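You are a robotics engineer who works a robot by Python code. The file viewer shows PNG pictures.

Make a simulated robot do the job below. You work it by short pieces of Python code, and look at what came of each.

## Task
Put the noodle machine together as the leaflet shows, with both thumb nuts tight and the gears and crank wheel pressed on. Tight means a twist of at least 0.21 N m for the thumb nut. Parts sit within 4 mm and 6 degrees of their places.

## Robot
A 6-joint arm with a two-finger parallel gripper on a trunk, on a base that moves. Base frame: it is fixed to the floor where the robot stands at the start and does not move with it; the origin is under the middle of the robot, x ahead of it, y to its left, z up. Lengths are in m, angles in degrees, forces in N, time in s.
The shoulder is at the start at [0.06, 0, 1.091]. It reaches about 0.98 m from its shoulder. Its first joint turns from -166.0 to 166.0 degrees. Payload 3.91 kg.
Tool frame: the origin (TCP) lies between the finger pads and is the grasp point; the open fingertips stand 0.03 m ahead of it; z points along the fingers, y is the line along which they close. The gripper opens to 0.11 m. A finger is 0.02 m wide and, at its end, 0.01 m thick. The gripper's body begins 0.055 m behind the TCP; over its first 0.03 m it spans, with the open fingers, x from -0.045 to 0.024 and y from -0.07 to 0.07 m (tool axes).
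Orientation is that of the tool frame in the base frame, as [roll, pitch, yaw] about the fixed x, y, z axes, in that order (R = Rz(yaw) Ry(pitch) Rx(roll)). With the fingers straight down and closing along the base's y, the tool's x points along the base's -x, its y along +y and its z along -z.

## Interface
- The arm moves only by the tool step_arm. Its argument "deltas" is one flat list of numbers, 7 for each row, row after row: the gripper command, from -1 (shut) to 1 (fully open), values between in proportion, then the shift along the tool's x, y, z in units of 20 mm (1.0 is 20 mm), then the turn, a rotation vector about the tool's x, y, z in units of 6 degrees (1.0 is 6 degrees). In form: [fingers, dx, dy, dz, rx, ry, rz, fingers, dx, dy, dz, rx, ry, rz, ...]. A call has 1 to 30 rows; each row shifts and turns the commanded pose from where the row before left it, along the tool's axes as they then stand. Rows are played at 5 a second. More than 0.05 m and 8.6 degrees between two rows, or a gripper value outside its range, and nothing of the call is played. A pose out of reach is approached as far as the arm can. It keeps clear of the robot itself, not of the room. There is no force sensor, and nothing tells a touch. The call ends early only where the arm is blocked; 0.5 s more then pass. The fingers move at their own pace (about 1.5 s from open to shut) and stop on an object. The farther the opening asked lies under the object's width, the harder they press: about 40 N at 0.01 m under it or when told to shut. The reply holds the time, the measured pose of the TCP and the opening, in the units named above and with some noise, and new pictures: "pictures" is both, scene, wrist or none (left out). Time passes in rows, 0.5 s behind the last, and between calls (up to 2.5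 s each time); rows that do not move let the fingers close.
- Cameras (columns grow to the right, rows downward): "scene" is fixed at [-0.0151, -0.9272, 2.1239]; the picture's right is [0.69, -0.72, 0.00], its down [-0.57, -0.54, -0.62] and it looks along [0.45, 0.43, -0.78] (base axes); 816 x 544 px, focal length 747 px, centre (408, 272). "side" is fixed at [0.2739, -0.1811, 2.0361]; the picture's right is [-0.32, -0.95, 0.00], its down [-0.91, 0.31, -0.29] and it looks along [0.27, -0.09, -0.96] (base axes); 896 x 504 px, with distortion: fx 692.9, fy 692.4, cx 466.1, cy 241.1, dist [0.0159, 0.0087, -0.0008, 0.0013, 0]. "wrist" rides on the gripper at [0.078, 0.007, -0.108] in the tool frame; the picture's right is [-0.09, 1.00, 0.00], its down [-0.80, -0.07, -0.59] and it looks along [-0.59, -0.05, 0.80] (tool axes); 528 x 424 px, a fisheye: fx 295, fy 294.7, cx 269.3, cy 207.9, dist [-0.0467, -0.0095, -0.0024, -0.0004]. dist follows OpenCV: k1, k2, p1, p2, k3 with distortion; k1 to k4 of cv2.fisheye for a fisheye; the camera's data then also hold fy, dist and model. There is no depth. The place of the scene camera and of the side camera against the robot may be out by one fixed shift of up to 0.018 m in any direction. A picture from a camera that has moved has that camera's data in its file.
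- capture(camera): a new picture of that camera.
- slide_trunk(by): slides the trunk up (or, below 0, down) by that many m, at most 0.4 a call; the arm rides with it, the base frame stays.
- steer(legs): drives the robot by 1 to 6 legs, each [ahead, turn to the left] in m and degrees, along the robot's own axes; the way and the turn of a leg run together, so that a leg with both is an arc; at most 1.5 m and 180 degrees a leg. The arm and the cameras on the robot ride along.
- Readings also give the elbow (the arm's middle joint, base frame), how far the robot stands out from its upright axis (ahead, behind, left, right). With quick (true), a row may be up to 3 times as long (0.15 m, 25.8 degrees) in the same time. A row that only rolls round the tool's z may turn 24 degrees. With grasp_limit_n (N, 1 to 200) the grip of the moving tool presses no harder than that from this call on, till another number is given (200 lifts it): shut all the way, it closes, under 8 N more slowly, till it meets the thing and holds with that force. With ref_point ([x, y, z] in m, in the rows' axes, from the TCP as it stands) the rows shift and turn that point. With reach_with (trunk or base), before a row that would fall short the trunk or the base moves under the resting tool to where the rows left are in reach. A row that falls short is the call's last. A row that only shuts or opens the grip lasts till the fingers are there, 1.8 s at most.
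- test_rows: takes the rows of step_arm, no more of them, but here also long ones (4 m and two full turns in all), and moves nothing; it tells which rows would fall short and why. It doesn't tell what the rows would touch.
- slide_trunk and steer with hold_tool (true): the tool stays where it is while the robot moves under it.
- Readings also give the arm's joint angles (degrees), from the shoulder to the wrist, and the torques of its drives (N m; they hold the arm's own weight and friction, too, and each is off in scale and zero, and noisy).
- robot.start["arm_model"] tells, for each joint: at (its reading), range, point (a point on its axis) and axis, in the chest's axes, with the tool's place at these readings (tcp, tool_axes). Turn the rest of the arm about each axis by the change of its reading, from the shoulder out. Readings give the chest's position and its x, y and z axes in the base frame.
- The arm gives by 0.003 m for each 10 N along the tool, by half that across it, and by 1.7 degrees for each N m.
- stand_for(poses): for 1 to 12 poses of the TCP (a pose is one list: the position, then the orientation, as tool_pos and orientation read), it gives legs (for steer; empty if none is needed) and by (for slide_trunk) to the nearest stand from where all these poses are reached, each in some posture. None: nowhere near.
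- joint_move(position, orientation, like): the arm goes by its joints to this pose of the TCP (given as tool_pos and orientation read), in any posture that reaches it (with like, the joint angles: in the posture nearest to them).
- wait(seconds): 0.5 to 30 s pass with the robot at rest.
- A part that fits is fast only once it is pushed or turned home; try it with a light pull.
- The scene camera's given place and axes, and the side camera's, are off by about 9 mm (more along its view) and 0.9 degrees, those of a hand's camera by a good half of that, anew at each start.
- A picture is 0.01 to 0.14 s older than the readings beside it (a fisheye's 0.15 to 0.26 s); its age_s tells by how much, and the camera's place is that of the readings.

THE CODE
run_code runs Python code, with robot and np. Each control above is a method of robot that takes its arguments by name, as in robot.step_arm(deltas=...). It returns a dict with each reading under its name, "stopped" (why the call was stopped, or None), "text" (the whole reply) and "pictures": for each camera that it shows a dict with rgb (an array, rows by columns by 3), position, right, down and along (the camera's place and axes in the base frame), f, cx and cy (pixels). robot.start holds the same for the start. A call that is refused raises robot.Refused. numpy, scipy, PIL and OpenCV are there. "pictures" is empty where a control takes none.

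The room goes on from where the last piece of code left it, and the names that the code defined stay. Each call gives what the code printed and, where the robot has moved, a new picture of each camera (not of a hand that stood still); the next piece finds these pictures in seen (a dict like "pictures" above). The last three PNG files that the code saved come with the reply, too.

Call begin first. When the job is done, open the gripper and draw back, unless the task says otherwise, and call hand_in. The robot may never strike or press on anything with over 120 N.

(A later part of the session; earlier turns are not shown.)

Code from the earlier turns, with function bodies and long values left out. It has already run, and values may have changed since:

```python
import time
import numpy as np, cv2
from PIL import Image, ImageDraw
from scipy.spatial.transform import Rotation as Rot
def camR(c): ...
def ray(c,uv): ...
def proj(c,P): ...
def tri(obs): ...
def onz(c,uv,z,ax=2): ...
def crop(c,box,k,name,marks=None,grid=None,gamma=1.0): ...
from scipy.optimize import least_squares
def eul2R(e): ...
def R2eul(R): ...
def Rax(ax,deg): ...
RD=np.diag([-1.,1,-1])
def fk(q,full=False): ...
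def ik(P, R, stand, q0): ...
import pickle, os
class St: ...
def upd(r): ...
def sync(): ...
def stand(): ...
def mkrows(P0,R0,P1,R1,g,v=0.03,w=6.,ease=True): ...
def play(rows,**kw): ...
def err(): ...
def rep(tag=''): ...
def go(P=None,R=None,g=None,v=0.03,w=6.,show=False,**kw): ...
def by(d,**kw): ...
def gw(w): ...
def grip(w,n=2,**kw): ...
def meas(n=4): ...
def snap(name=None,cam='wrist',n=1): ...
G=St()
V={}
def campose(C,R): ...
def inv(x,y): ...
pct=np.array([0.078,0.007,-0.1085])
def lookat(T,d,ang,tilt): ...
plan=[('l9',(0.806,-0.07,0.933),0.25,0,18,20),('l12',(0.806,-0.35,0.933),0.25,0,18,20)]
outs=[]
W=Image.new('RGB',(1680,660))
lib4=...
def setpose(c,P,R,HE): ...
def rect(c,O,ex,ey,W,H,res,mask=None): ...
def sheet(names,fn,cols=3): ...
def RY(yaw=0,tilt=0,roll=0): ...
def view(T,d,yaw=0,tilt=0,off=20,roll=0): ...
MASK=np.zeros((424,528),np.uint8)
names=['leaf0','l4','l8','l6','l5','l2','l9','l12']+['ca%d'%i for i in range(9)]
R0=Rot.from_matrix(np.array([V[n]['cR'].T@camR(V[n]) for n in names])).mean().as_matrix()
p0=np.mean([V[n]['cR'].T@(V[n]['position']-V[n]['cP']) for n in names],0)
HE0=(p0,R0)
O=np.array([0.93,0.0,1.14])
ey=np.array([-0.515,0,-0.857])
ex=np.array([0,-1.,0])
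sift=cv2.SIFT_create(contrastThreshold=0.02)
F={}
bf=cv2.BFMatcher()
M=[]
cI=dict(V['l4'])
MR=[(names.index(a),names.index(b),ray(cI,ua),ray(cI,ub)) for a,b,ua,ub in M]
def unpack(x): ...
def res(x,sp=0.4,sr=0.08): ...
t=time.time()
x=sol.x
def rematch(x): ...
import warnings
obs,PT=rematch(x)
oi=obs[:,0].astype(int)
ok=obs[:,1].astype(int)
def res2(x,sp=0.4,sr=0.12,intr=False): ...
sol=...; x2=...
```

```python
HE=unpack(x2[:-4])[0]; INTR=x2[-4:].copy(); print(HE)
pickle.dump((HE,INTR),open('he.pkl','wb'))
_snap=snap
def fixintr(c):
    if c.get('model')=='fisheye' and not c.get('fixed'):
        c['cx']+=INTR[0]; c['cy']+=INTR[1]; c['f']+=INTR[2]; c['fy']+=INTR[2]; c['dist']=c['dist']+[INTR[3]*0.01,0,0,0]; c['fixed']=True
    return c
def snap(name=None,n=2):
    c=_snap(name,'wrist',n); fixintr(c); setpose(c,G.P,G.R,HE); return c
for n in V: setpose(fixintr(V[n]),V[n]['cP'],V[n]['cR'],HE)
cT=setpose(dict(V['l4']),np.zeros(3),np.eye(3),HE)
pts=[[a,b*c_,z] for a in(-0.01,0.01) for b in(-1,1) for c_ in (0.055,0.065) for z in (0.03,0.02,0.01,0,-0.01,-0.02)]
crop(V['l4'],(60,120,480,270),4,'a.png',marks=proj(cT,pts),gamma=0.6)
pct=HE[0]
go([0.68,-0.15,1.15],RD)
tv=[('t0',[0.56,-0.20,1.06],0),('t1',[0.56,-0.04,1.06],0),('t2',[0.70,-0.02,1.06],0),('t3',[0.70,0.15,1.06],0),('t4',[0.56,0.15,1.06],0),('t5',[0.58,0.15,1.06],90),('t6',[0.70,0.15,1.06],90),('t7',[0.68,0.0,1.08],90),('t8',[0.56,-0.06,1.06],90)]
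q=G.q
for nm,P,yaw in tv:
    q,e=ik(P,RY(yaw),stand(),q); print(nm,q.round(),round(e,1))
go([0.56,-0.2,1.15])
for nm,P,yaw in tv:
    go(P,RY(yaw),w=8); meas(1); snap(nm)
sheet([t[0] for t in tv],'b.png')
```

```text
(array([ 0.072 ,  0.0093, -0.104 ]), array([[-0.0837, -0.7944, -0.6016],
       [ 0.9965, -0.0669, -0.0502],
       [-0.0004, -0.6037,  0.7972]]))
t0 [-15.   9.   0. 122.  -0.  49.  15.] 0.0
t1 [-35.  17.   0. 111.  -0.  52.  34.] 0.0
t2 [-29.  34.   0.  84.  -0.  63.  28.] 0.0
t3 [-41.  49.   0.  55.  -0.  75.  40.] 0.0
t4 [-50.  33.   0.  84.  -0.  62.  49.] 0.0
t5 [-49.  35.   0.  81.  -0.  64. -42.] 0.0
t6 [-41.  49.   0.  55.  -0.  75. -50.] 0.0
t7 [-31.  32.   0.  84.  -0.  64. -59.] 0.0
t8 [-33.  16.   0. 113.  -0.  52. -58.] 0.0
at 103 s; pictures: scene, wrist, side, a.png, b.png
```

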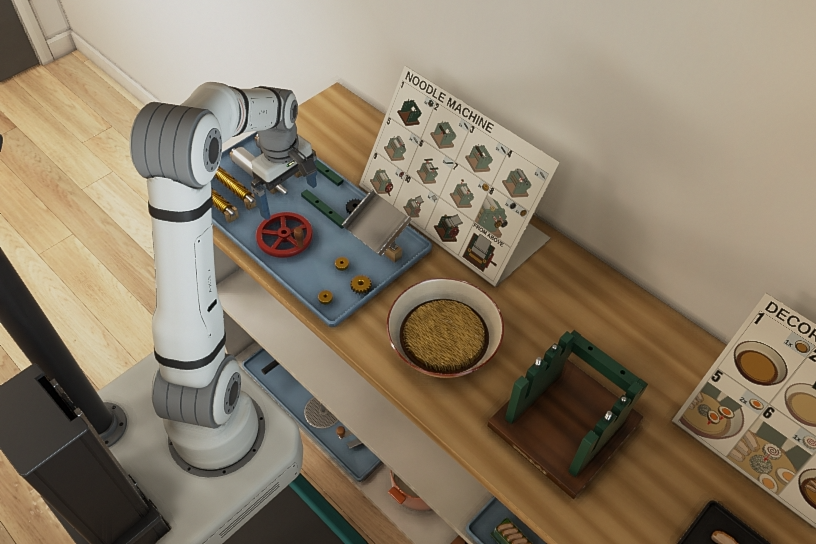

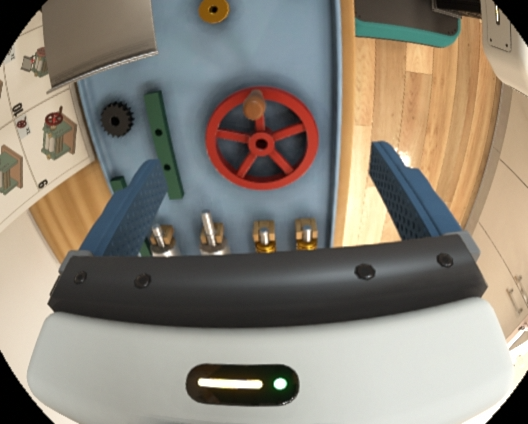

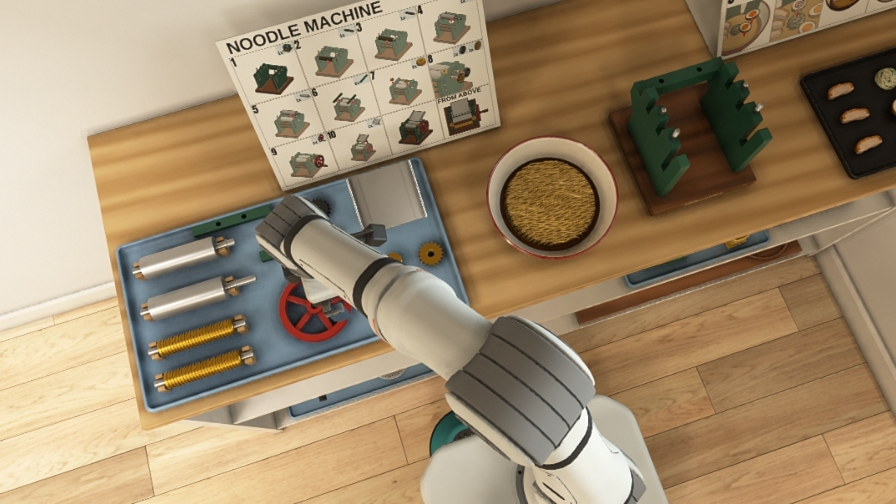

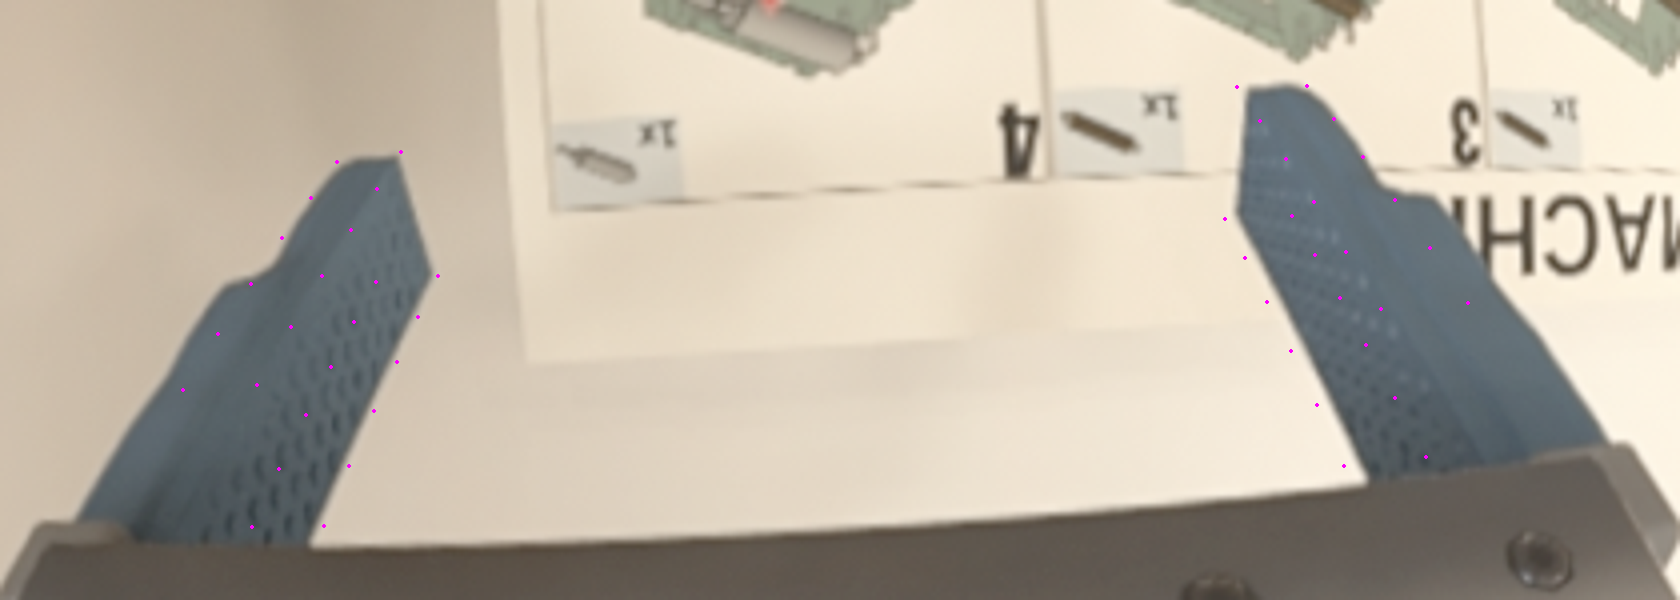

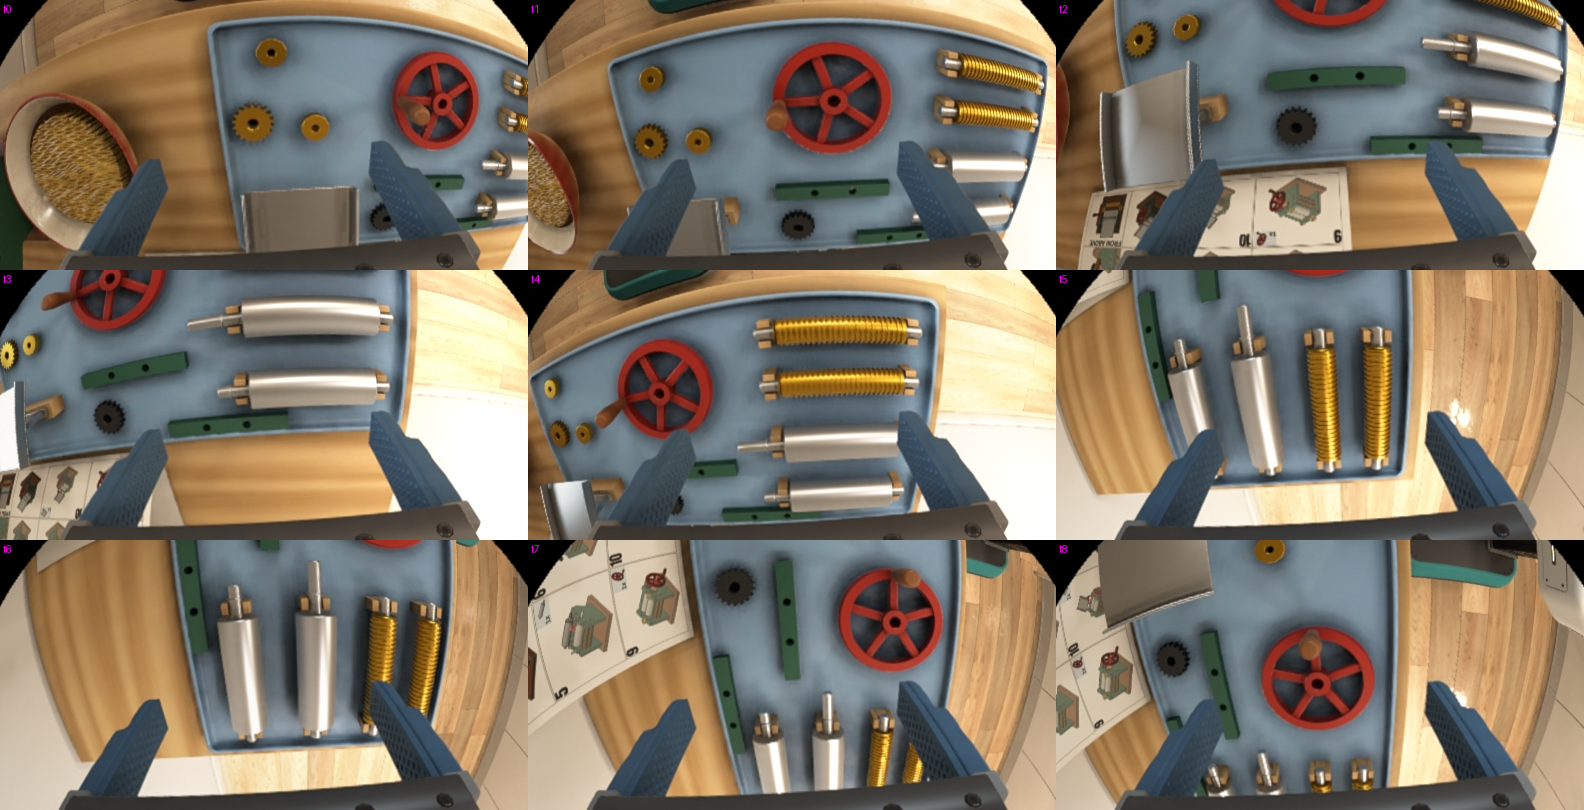

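```python
go([0.56,-0.15,1.17],RY(0),w=8); go([0.6,-0.7,1.17],RY(0))
fv=[('f0',[0.66,-0.70,1.13],RY(0)),('f1',[0.74,-0.70,1.13],RY(0)),('f2',[0.60,-0.70,1.12],RY(0,20)),('f3',[0.65,-0.70,1.13],RY(90)),('f4',[0.65,-0.62,1.13],RY(90)),('f5',[0.65,-0.76,1.12],RY(90,20)),('f6',[0.65,-0.70,1.13],RY(-90)),('f7',[0.65,-0.78,1.13],RY(-90)),('f8',[0.65,-0.64,1.12],RY(-90,25))]
q=G.q
for nm,P,R in fv:
    q,e=ik(P,R,stand(),q); print(nm,q.round(),round(e,1))
for nm,P,R in fv:
    if nm=='f6': go([0.65,-0.7,1.14],RY(0),w=8)
    go(P,R,w=8); meas(1); snap(nm); rep(nm)
sheet([t[0] for t in fv],'b.png')
```

```text
f0 [ 38.  36.   0.  69.  -0.  75. -39.] 0.0
f1 [ 34.  48.   0.  47.  -0.  85. -35.] 0.0
f2 [ 47.  23.   0.  94.  19.  51. -58.] 0.0
f3 [  39.   34.    0.   71.   -0.   74. -130.] 0.0
f4 [  33.   27.    0.   83.   -0.   69. -124.] 0.0
f5 [  47.   53.    0.   41.   14.  101. -137.] 0.0
f6 [  44.   33.    0.   75. -164.  -71. -140.] 53.1
f7 [  49.   43.    0.   58. -164.  -78. -143.] 54.9
f8 [  39.   19.    0.  103. -164.  -34. -146.] 102.9
f0 cmd [ 0.66 -0.7   1.13] err mm [-1.  -1.1 -1.1] deg [ 0.  -0.1  0.1] w 0.11 q [ 38.  36.   0.  69.   0.  75. -39.] tq [  1.45 -20.21  -0.26  -8.85   0.08   0.15   0.02]
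f1 cmd [ 0.74 -0.7   1.13] err mm [-0.8  0.3 -1.2] deg [-0.1 -0.1  0.1] w 0.11 q [ 34.  48.   0.  47.   0.  85. -35.] tq [  1.85 -23.25  -0.42  -8.6    0.12   0.13   0.  ]
f2 cmd [ 0.6  -0.7   1.12] err mm [-1.3  0.  -0.9] deg [ 0.09 -0.2  -0.07] w 0.11 q [ 47.  23.   0.  94.  19.  51. -58.] tq [  1.47 -15.39  -0.32  -8.88   0.4   -0.04   0.09]
f3 cmd [ 0.65 -0.7   1.13] err mm [ 0.  -0.9 -1.4] deg [ 0.2 -0.1  0.1] w 0.11 q [  39.   34.    0.   72.    0.   74. -130.] tq [  1.74 -19.83  -0.59  -8.76   0.11   0.14   0.08]
f4 cmd [ 0.65 -0.62  1.13] err mm [ 0.1  0.3 -0.4] deg [ 0.2 -0.2 -0. ] w 0.11 q [  33.   27.    0.   83.    0.   69. -124.] tq [  1.58 -17.19  -0.61  -8.75   0.1    0.19   0.01]
f5 cmd [ 0.65 -0.76  1.12] err mm [-0.2  1.1 -0.7] deg [-0.1 -0.   0.2] w 0.11 q [  47.   53.    0.   42.   14.  100. -137.] tq [  1.6  -24.35  -0.48  -8.33   0.44   0.44   0.07]
f6 cmd [ 0.65 -0.7   1.13] err mm [-0.7  0.3 -0.6] deg [-0.1 -0.   0.1] w 0.11 q [39. 34.  0. 72. -0. 74. 50.] tq [  1.58 -20.    -0.46  -8.75   0.15   0.19  -0.05]
f7 cmd [ 0.65 -0.78  1.13] err mm [-0.3  1.1  1. ] deg [-0.1 -0.   0.1] w 0.11 q [44. 44.  0. 54. -0. 81. 45.] tq [  1.64 -22.45  -0.42  -8.59   0.14   0.15   0.04]
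f8 cmd [ 0.65 -0.64  1.12] err mm [ 0.4 -0.9 -0.1] deg [ 0.   -0.18  0.08] w 0.11 q [ 27.  24.   0.  94. -27.  54.  77.] tq [  1.95 -15.53  -0.68  -8.8   -0.31   0.07   0.  ]
at 138 s; pictures: scene, wrist, side, b.png
```

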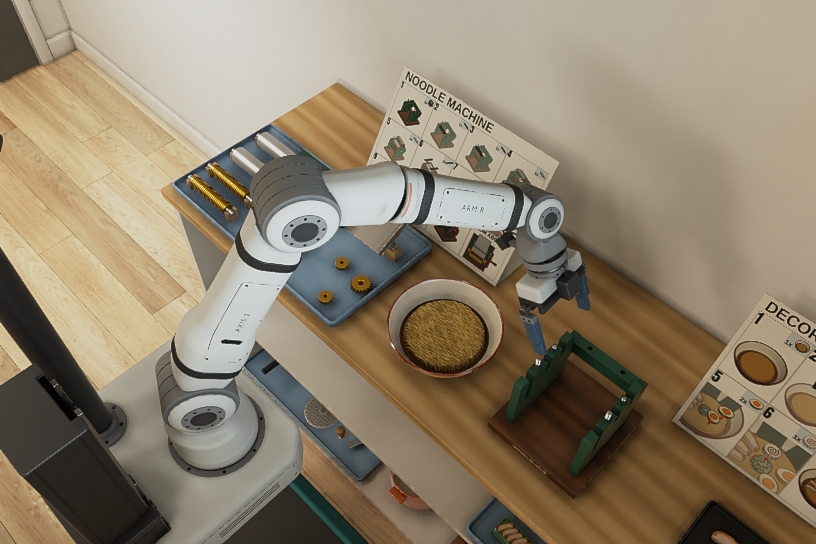

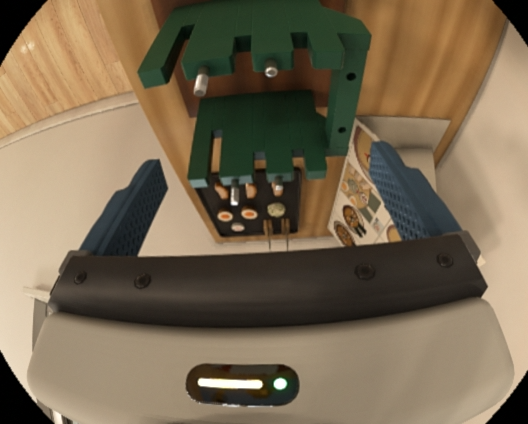

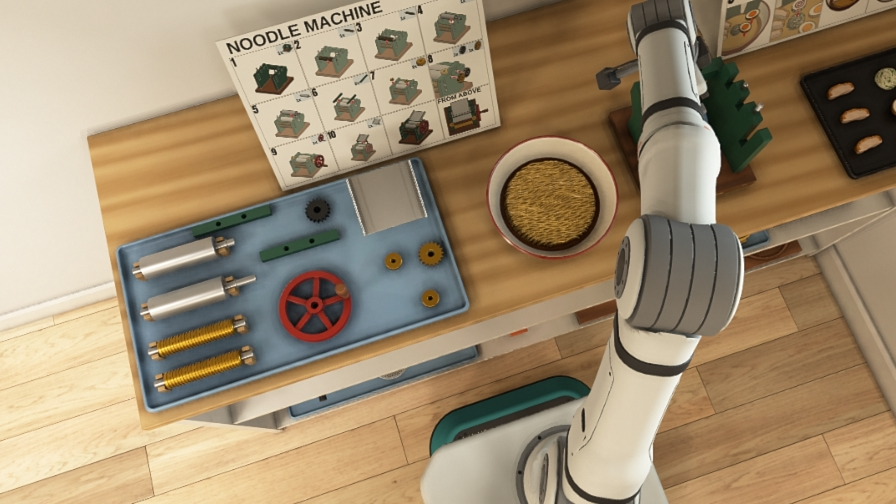

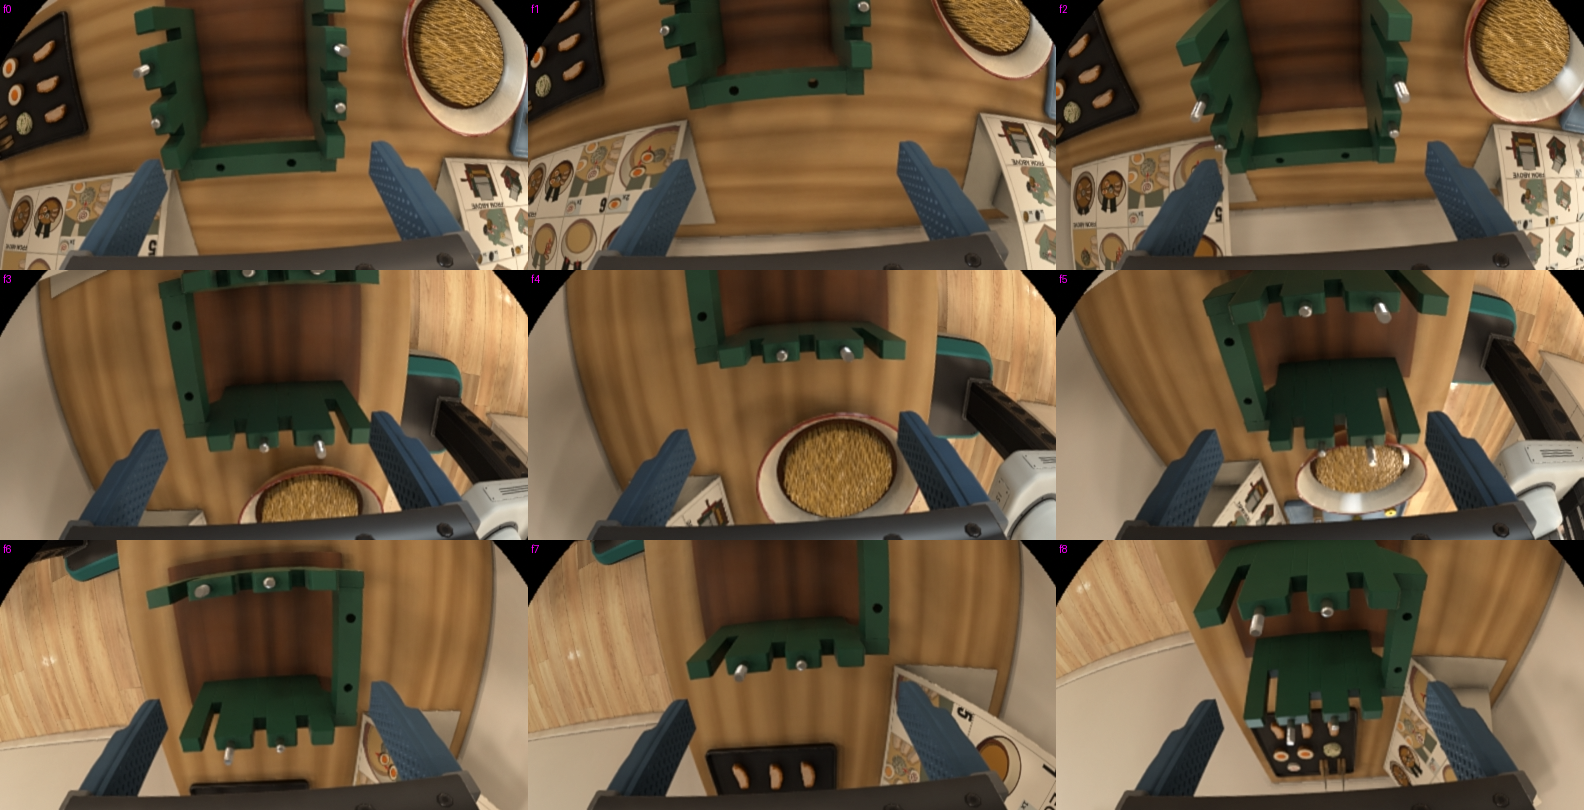

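```python
lib5 = r'''
def darkc(c,uv,r=9,frac=0.5,bright=False):
    u,v=int(round(uv[0])),int(round(uv[1])); g=c['rgb'].astype(float).sum(2)
    if u-r<0 or v-r<0 or u+r>=g.shape[1]: return None
    w=g[v-r:v+r+1,u-r:u+r+1]; w=cv2.resize(w,None,fx=4,fy=4,interpolation=cv2.INTER_CUBIC)
    if bright: w=-w
    k=w.shape[0]//2; lo=w[k-12:k+12,k-12:k+12].min(); hi=np.median(np.r_[w[0],w[-1],w[:,0],w[:,-1]])
    m=(w<lo+(hi-lo)*frac).astype(np.uint8); n,lab,st,ce=cv2.connectedComponentsWithStats(m)
    if n<2: return None
    i=1+np.argmin(np.linalg.norm(ce[1:]-k,axis=1)-np.sqrt(st[1:,4])*0.5)
    return np.array([u-r,v-r])+(ce[i]+.5)/4-.5
def vis(c,P):
    uv=proj(c,P); return 10<uv[0]<518 and 10<uv[1]<300 and MASK[int(uv[1]),int(uv[0])]>0
def holetri(P,names,r=9,frac=0.5,it=2,tol=2.0):
    for k in range(it):
        o=[(n,darkc(V[n],proj(V[n],P),r,frac)) for n in names if vis(V[n],P)]; o=[a for a in o if a[1] is not None]
        while True:
            P,e=tri([(V[n],uv) for n,uv in o]); en=np.linalg.norm(e,axis=1)
            if en.max()<tol or len(o)<=2: break
            o.pop(int(np.argmax(en)))
    return P,{n:tuple(x) for (n,_),x in zip(o,np.array(e).tolist())}
def ortho(c,z,box,res=0.0002,gamma=0.6,grid=0.01,marks=None,lines=None):
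    # picture: right=-y, down=-x ; box = x0,x1,y0,y1
    x0,x1,y0,y1=box
    im=rect(c,[x1,y1,z],[0,-1,0],[-1,0,0],y1-y0,x1-x0,res); im=Image.fromarray((255*(im/255.)**gamma).astype(np.uint8)); d=ImageDraw.Draw(im)
    if grid:
        for x in np.arange(np.ceil(x0/grid),np.floor(x1/grid)+1)*grid:
            d.text((0,(x1-x)/res-5),'%.3f'%x,fill=(255,255,0))
            for y in np.arange(np.ceil(y0/grid),np.floor(y1/grid)+1)*grid:
                X,Y=(y1-y)/res,(x1-x)/res; d.line([X-2,Y,X+2,Y],fill=(0,255,255)); d.line([X,Y-2,X,Y+2],fill=(0,255,255))
        for y in np.arange(np.ceil(y0/grid),np.floor(y1/grid)+1)*grid: d.text(((y1-y)/res-15,0),'%.3f'%y,fill=(255,255,0))
    if marks is not None:
        for m in marks:
            X,Y=(y1-m[1])/res,(x1-m[0])/res; d.ellipse([X-1,Y-1,X+1,Y+1],fill=(255,0,255))
    return im
def hcat(ims,fn=None):
    W=Image.new('RGB',(sum(i.width for i in ims),max(i.height for i in ims))); x=0
    for i in ims: W.paste(i,(x,0)); x+=i.width
    if fn: W.save(fn)
    return W
def vcat(ims,fn=None):
    W=Image.new('RGB',(max(i.width for i in ims),sum(i.height for i in ims))); y=0
    for i in ims: W.paste(i,(0,y)); y+=i.height
    if fn: W.save(fn)
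    return W
def circ(C,r,ax=(0,0,1),n=24):
    ax=np.array(ax,float); ax/=np.linalg.norm(ax); a=np.cross(ax,[1,0,0] if abs(ax[0])<.9 else [0,1,0]); a/=np.linalg.norm(a); b=np.cross(ax,a); t=np.arange(n)*2*np.pi/n
    return np.array(C)+r*(np.cos(t)[:,None]*a+np.sin(t)[:,None]*b)
def seg(a,b,step=0.002):
    a=np.array(a,float); b=np.array(b,float); return np.linspace(a,b,max(2,int(np.linalg.norm(b-a)/step)+1))
'''
open('lib5.py','w').write(lib5); exec(lib5)
FN=['f%d'%i for i in range(9)]; TN=['t%d'%i for i in range(9)]
H={}
for n,a,b in [('holeR',('f0',(220,167)),('f6',(348,147))),('holeL',('f0',(291,162)),('f6',(350,82)))]:
    P,_=tri([(V[a[0]],a[1]),(V[b[0]],b[1])]); H[n],e=holetri(P,FN); print(n,H[n],e)
for n,a,b in [('pinL',('f0',(340,108)),('f4',(254,86))),('pinR',('f0',(155,124)),('f7',(273,125))),('studL',('f0',(344,50)),('f4',(321,85))),('studR',('f0',(138,72)),('f7',(211,135)))]:
    print(n,*tri([(V[a[0]],a[1]),(V[b[0]],b[1])]))
for n,a,b in [('nutA',('t0',(271,52)),('t1',(123,79))),('nutB',('t0',(315,127)),('t1',(170,141))),('gearB',('t0',(253,123)),('t1',(123,142))),('gearK',('t2',(240,127)),('t7',(206,46))),('wheel',('t1',(305,100)),('t8',(261,143))),('b1a',('t2',(258,78)),('t7',(259,62))),('b1b',('t2',(304,76)),('t7',(262,101))),('b2a',('t3',(207,157)),('t6',(188,30))),('b2b',('t3',(246,154)),('t6',(194,71)))]:
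    P,_=tri([(V[a[0]],a[1]),(V[b[0]],b[1])]); H[n],e=holetri(P,TN); print(n,H[n],e)
```

```text
holeR [ 0.7242 -0.7525  0.9793] {'f0': (-0.5, -0.0), 'f1': (0.1, 0.1), 'f2': (-0.0, -0.2), 'f3': (-0.4, 1.1), 'f5': (-0.1, -0.1), 'f6': (-0.4, 0.5), 'f7': (-0.6, 0.2), 'f8': (0.6, -0.3)}
holeL [ 0.7254 -0.6824  0.979 ] {'f0': (-0.9, 0.0), 'f1': (0.0, -0.7), 'f2': (-0.0, 0.0), 'f3': (-0.3, 1.0), 'f4': (-0.3, 0.4), 'f5': (0.1, -0.3), 'f6': (-0.5, 0.5), 'f8': (0.6, -0.4)}
pinL [ 0.656  -0.6444  1.0253] [array([-0.5, -0. ]), array([0. , 0.5])]
pinR [ 0.655  -0.788   1.0234] [array([ 0., -0.]), array([-0.,  0.])]
studL [ 0.6096 -0.6439  1.0355] [array([-1.4, -0. ]), array([0.1, 1.3])]
studR [ 0.6083 -0.7883  1.0318] [array([ 0.3, -0. ]), array([-0. ,  0.3])]
nutA [ 0.5198 -0.1923  0.8744] {'t0': (0.1, 0.1), 't1': (-0.1, -0.1), 't4': (0.0, -0.0)}
nutB [ 0.6037 -0.1526  0.874 ] {'t0': (0.0, -0.1), 't1': (0.0, -0.3), 't2': (0.2, 0.4), 't3': (-0.4, -0.0), 't4': (0.2, 0.0)}
gearB [ 0.5954 -0.2178  0.87  ] {'t0': (0.2, 0.6), 't1': (-0.1, -0.2), 't2': (-0.1, 0.1), 't4': (0.0, -0.3)}
gearK [ 0.7397 -0.0519  0.8693] {'t1': (-0.1, -0.9), 't2': (0.0, 0.3), 't3': (-0.3, -0.4), 't7': (-0.2, 0.1), 't8': (-0.9, 0.5)}
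wheel [ 0.5718 -0.0026  0.8774] {'t0': (-0.0, -0.1), 't1': (-0.5, -0.4), 't4': (-0.2, -0.4), 't7': (-0.0, 0.2), 't8': (-0.9, 0.5)}
b1a [ 0.6865 -0.0278  0.8692] {'t1': (-0.2, -0.8), 't2': (0.2, 0.5), 't3': (-0.4, -0.5), 't7': (-0.2, 0.3), 't8': (-0.8, 0.3)}
b1b [0.6877 0.0182 0.8704] {'t0': (0.1, 0.1), 't1': (-0.3, -0.6), 't2': (0.4, 0.8), 't3': (-0.8, -0.2), 't4': (0.2, -0.2), 't7': (-0.3, 0.4)}
b2a [0.7706 0.0746 0.8693] {'t1': (-0.1, -0.6), 't2': (0.3, 0.5), 't3': (-0.3, -0.5), 't5': (-0.7, 0.0), 't6': (0.3, 0.2), 't7': (-0.3, 0.2)}
b2b [0.7714 0.1206 0.8698] {'t0': (-0.1, -0.0), 't1': (-0.1, -0.5), 't3': (-0.3, -0.4), 't5': (-0.7, 0.1), 't6': (0.3, 0.3), 't7': (-0.3, 0.4)}
at 138 s; pictures: none, as the robot has not moved
```

```python
crop(V['f6'],(130,10,380,240),6,'a.png',grid=10,gamma=0.55)
crop(V['f5'],(130,0,400,210),6,'b.png',grid=10,gamma=0.55)
crop(V['f0'],(115,0,365,190),6,'c.png',grid=10,gamma=0.55)
```

```text
at 138 s; pictures: a.png, b.png, c.png
```

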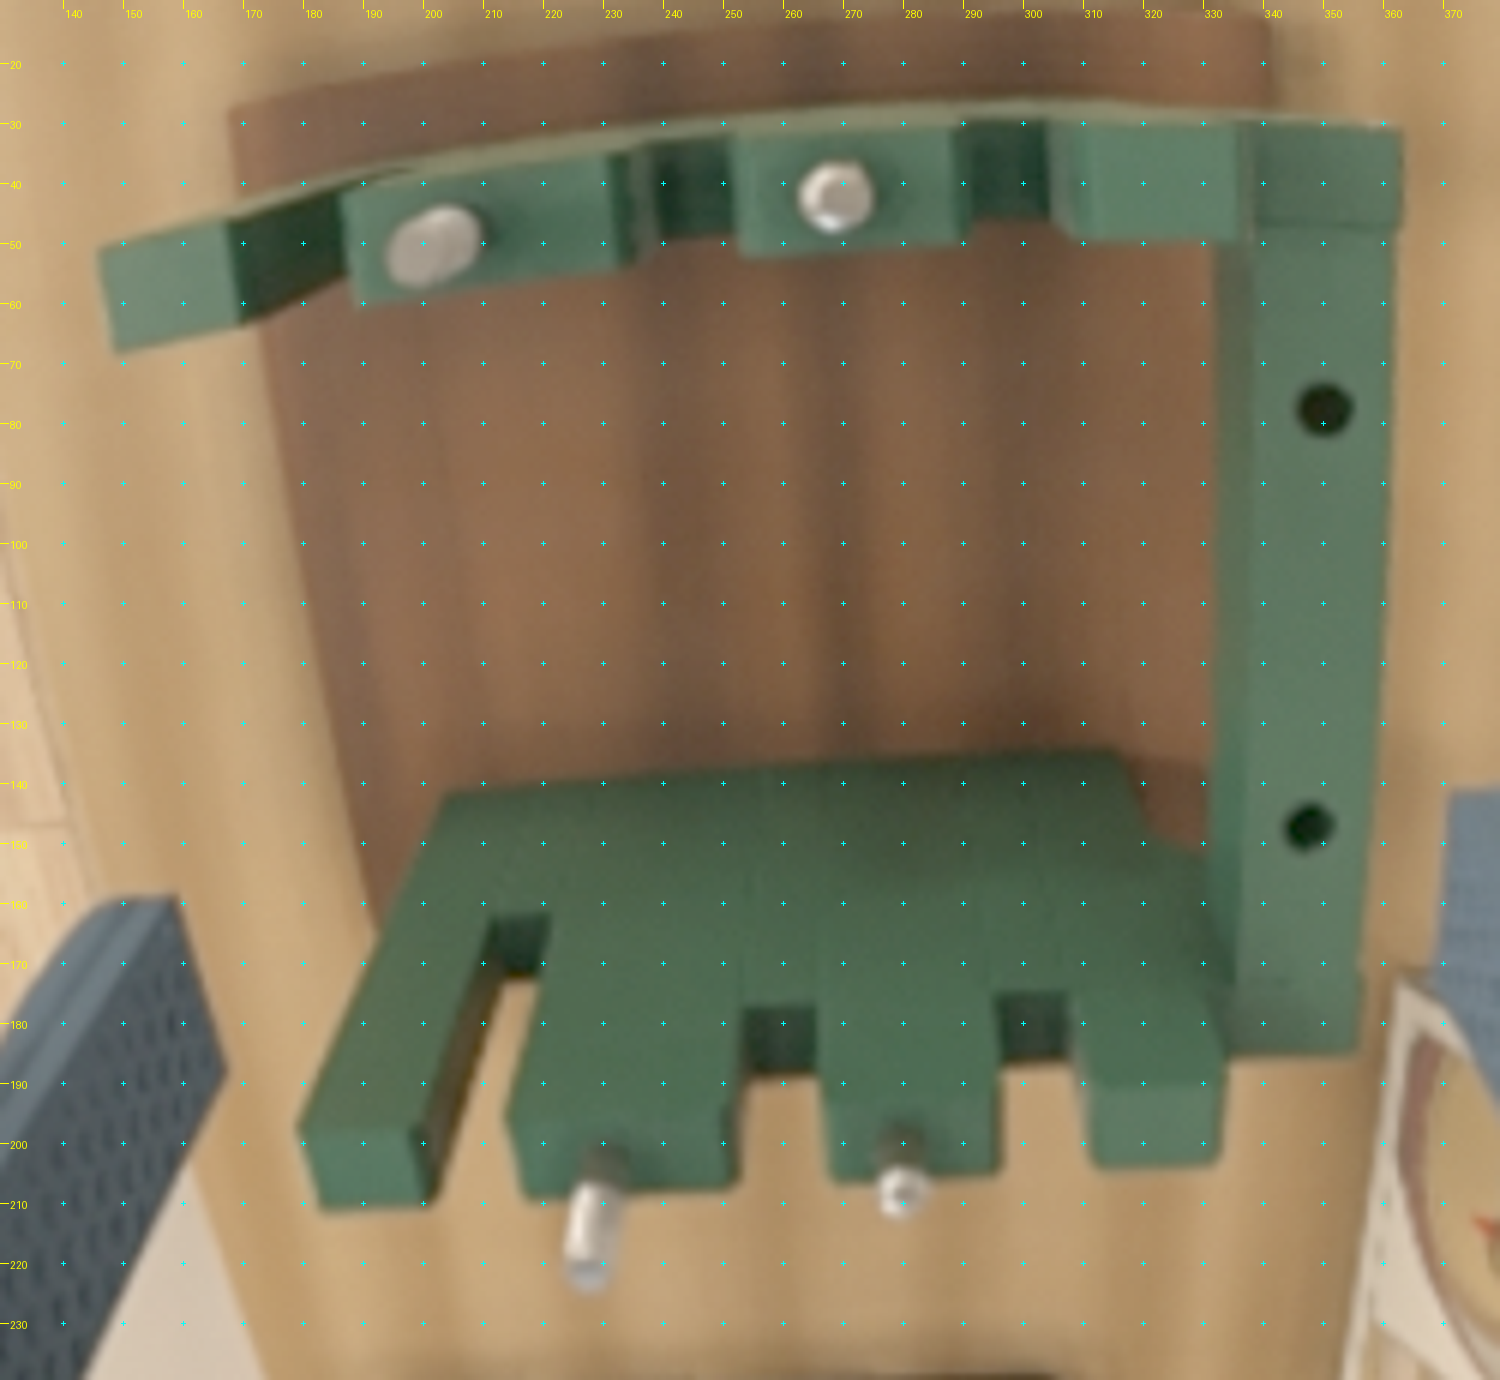

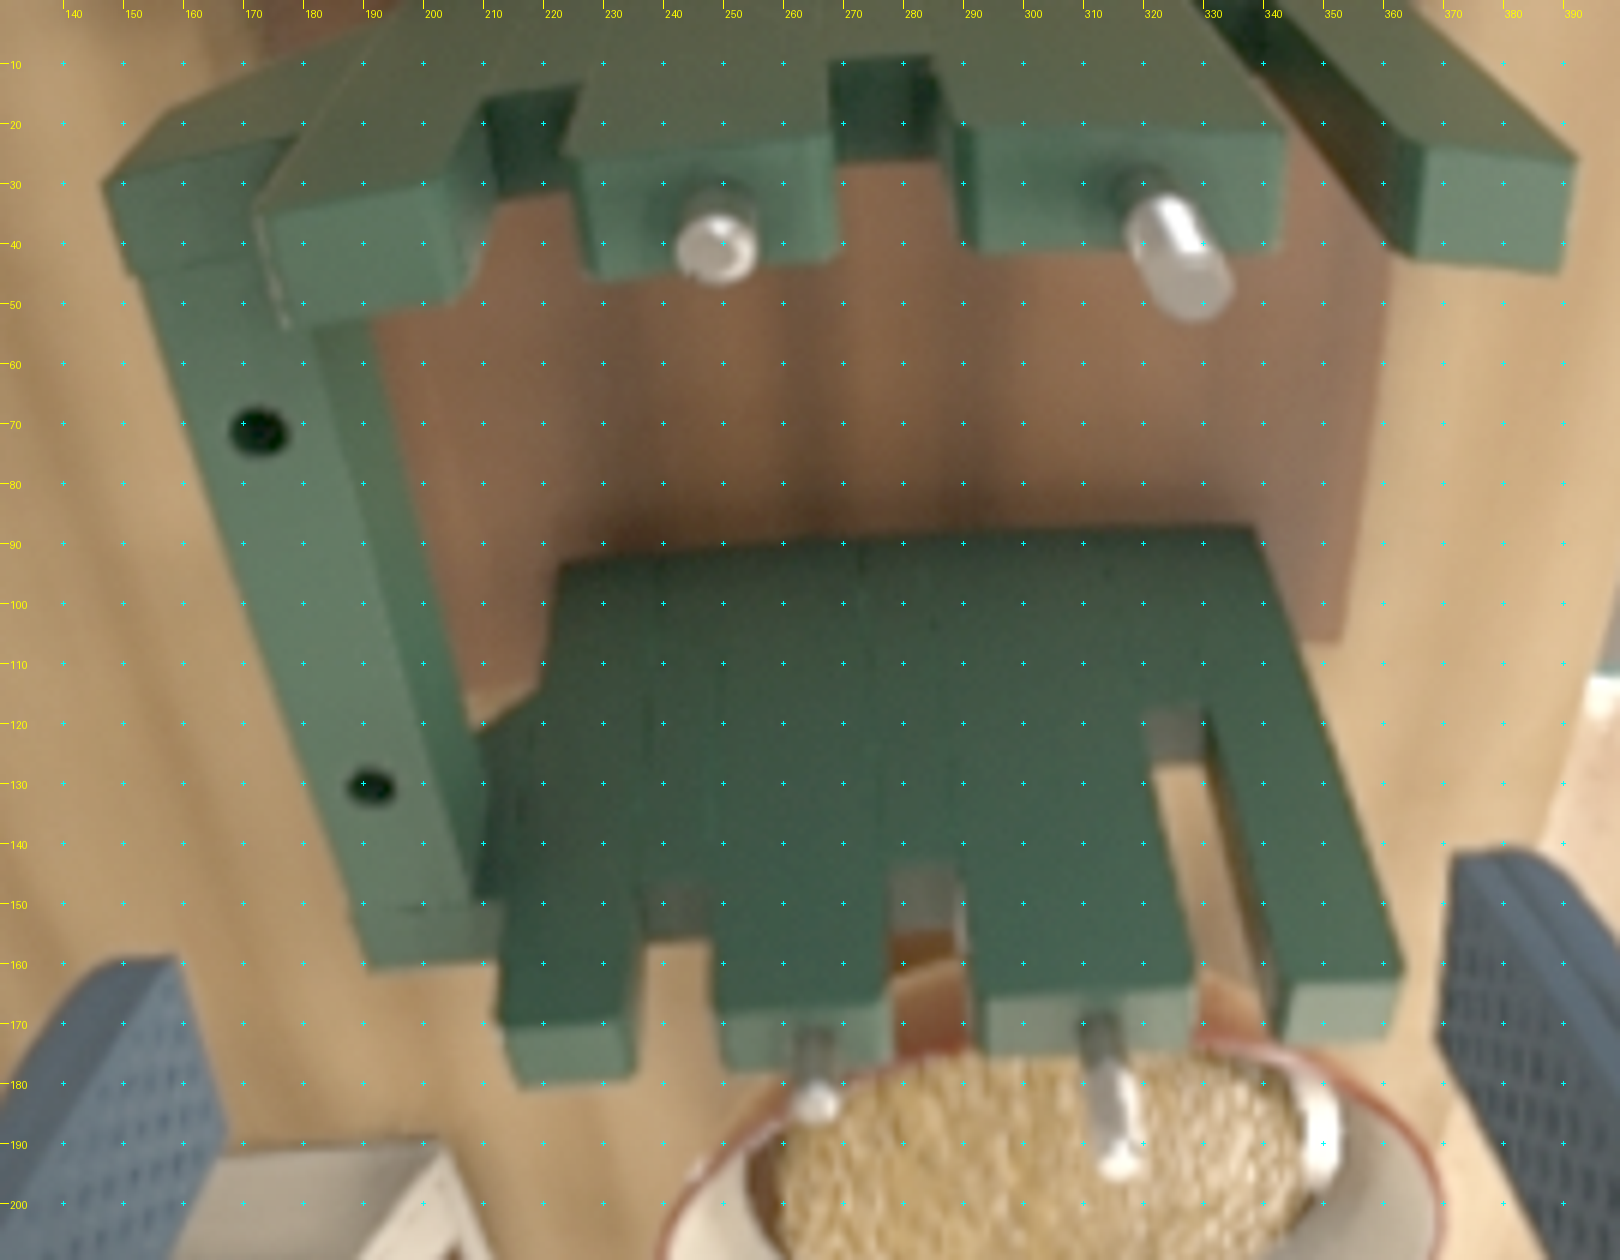

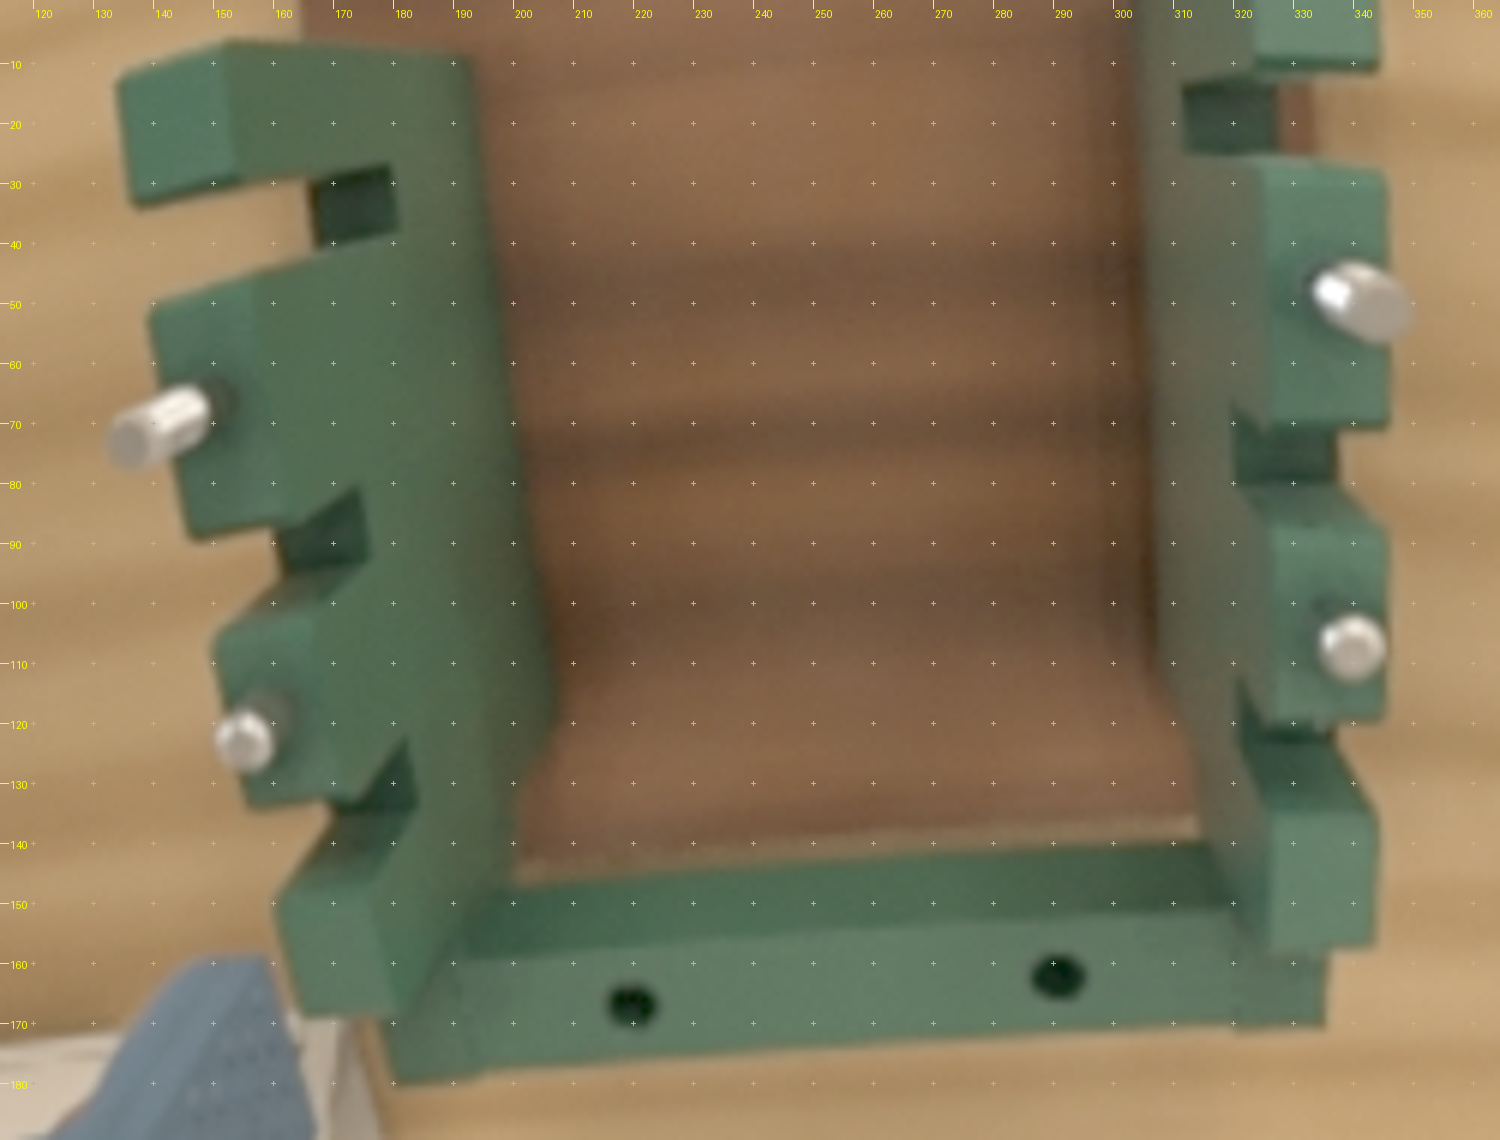

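```python
def px(off,k): return lambda x,y:(off[0]+x/k-.5,off[1]+y/k-.5)
OB=[]
def add(vn,f,L):
    for (u,side,io,z),p in L: OB.append((vn,u,side,io,z,f(*p)))
add('f6',px((130,10),6),[(('uF',1,'o','zt'),(98,251)),(('uF',1,'i','zt'),(115,354)),(('uF',-1,'i','zt'),(297,1128)),(('uF',-1,'o','zt'),(321,1213)),
(('1f',-1,'i','b1'),(492,916)),(('1r',-1,'i','b1'),(552,914)),(('1r',-1,'o','b1'),(540,979)),(('2f',-1,'i','b2'),(743,1009)),(('2r',-1,'i','b2'),(815,1006)),(('2f',-1,'o','b2'),(741,1079)),(('2r',-1,'o','b2'),(815,1074)),
(('3f',-1,'i','b3'),(995,996)),(('3r',-1,'i','b3'),(1068,991)),(('3f',-1,'o','b3'),(1001,1066)),(('3r',-1,'o','b3'),(1070,1063)),(('uB',-1,'o','zt'),(1221,1164)),(('uB',-1,'i','zt'),(1227,1083)),(('uF',-1,'i','zb'),(445,793)),
(('us',1,'m','zs'),(418,256)),(('up',1,'m','zp'),(838,197)),(('us',-1,'m','zs'),(587,1273)),(('up',-1,'m','zp'),(904,1194))])
add('f5',px((130,0),6),[(('uF',-1,'o','zt'),(1578,157)),(('uF',-1,'i','zt'),(1560,275)),(('uF',1,'i','zt'),(1405,978)),(('uF',1,'o','zt'),(1387,1040)),(('1r',1,'i','b1'),(1143,712)),(('1f',1,'i','b1'),(1205,706)),(('1r',1,'o','b1'),(1153,768)),(('1f',1,'o','b1'),(1205,764)),
(('2r',-1,'o','b2'),(829,62)),(('2f',-1,'o','b2'),(933,55)),(('2r',-1,'i','b2'),(836,163)),(('2f',-1,'i','b2'),(937,159)),(('3r',-1,'o','b3'),(484,99)),(('3f',-1,'o','b3'),(583,85)),(('3r',-1,'i','b3'),(497,203)),(('uB',-1,'o','zt'),(256,212)),(('uB',-1,'i','zt'),(290,330)),(('uB',1,'i','zt'),(496,1025)),(('uB',1,'o','zt'),(518,1091)),(('uF',1,'i','zb'),(1254,524)),
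(('us',-1,'m','zs'),(1196,288)),(('up',-1,'m','zp'),(716,257)),(('us',1,'m','zs'),(1120,1165)),(('up',1,'m','zp'),(815,1104))])
add('f0',px((115,0),6),[(('uF',-1,'o','zt'),(116,76)),(('uF',-1,'i','zt'),(228,41)),(('1f',-1,'i','b1'),(390,163)),(('1r',-1,'i','b1'),(399,230)),(('1f',-1,'o','b1'),(307,181)),(('1r',-1,'o','b1'),(317,250)),(('1f',1,'i','b1'),(1182,86)),(('1r',1,'i','b1'),(1185,152)),(('1r',1,'o','b1'),(1278,154)),(('uB',1,'o','zt'),(1375,946)),(('uB',1,'i','zt'),(1272,950)),(('uB',-1,'o','zt'),(303,1018)),(('uB',-1,'i','zt'),(400,1016)),(('2f',-1,'i','b2'),(359,487)),(('2r',-1,'i','b2'),(369,563)),(('3f',-1,'i','b3'),(406,738)),(('3r',-1,'i','b3'),(417,801)),
(('us',-1,'m','zs'),(130,446)),(('up',-1,'m','zp'),(243,745)),(('us',1,'m','zs'),(1383,312)),(('up',1,'m','zp'),(1353,650))])
FP=dict(X=0.656,Y=-0.716,yaw=0,i=0.065,o=0.079,zt=1.01,zb=0.87,b1=0.94,b2=0.98,b3=0.98,zs=1.04,zp=1.025,uF=-0.09,uB=0.05,us=-0.046,**{'1f':-0.075,'1r':-0.063,'2f':-0.027,'2r':-0.015,'3f':0.015,'3r':0.027})
keys=list(FP)
def fpt(p,u,side,io,z):
    uu=0 if u=='up' else p[u]; vv=side*((p['i']+p['o'])/2 if io=='m' else p[io])
    return np.array([p['X'],p['Y'],p[z]])+Rax('z',p['yaw'])@np.array([uu,vv,0])
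def dev(c,d):
    c=dict(c); return setpose(c,c['cP']+d[:3]/1000,Rot.from_rotvec(np.radians(d[3:])).as_matrix()@c['cR'],HE)
vn3=['f6','f5','f0']
def rf(x):
    p=dict(zip(keys,x)); D=x[len(keys):].reshape(-1,6); cs={n:dev(V[n],d) for n,d in zip(vn3,D)}
    return np.r_[np.concatenate([proj(cs[o[0]],fpt(p,*o[1:5]))-o[5] for o in OB])/0.4,(D/[.35,.35,.35,.12,.12,.18]).ravel()]
so=least_squares(rf,np.r_[list(FP.values()),np.zeros(18)],loss='soft_l1',x_scale='jac'); FP=dict(zip(keys,so.x))
print({k:round(float(v),4) for k,v in FP.items()}); print(so.x[len(keys):].reshape(-1,6).round(2), np.std(so.fun[:-18])*.4)
crop(V['t4'],(200,30,430,250),6,'a.png',grid=10,gamma=0.8)
crop(V['t6'],(170,0,460,220),5,'b.png',grid=10,gamma=0.8)
```

```text
{'X': 0.656, 'Y': -0.7159, 'yaw': -0.9366, 'i': 0.0647, 'o': 0.0801, 'zt': 1.0081, 'zb': 0.8742, 'b1': 0.9375, 'b2': 0.978, 'b3': 0.978, 'zs': 1.0371, 'zp': 1.0224, 'uF': -0.0973, 'uB': 0.0509, 'us': -0.0464, '1f': -0.0761, '1r': -0.0637, '2f': -0.0256, '2r': -0.0131, '3f': 0.0172, '3r': 0.0295}
[[-0.27  0.26  0.08 -0.04 -0.02  0.02]
 [ 0.06 -0.02  0.09 -0.01 -0.02  0.08]
 [ 0.18 -0.23 -0.19  0.05  0.02 -0.12]] 0.6150060359396479
at 138 s; pictures: a.png, b.png
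```

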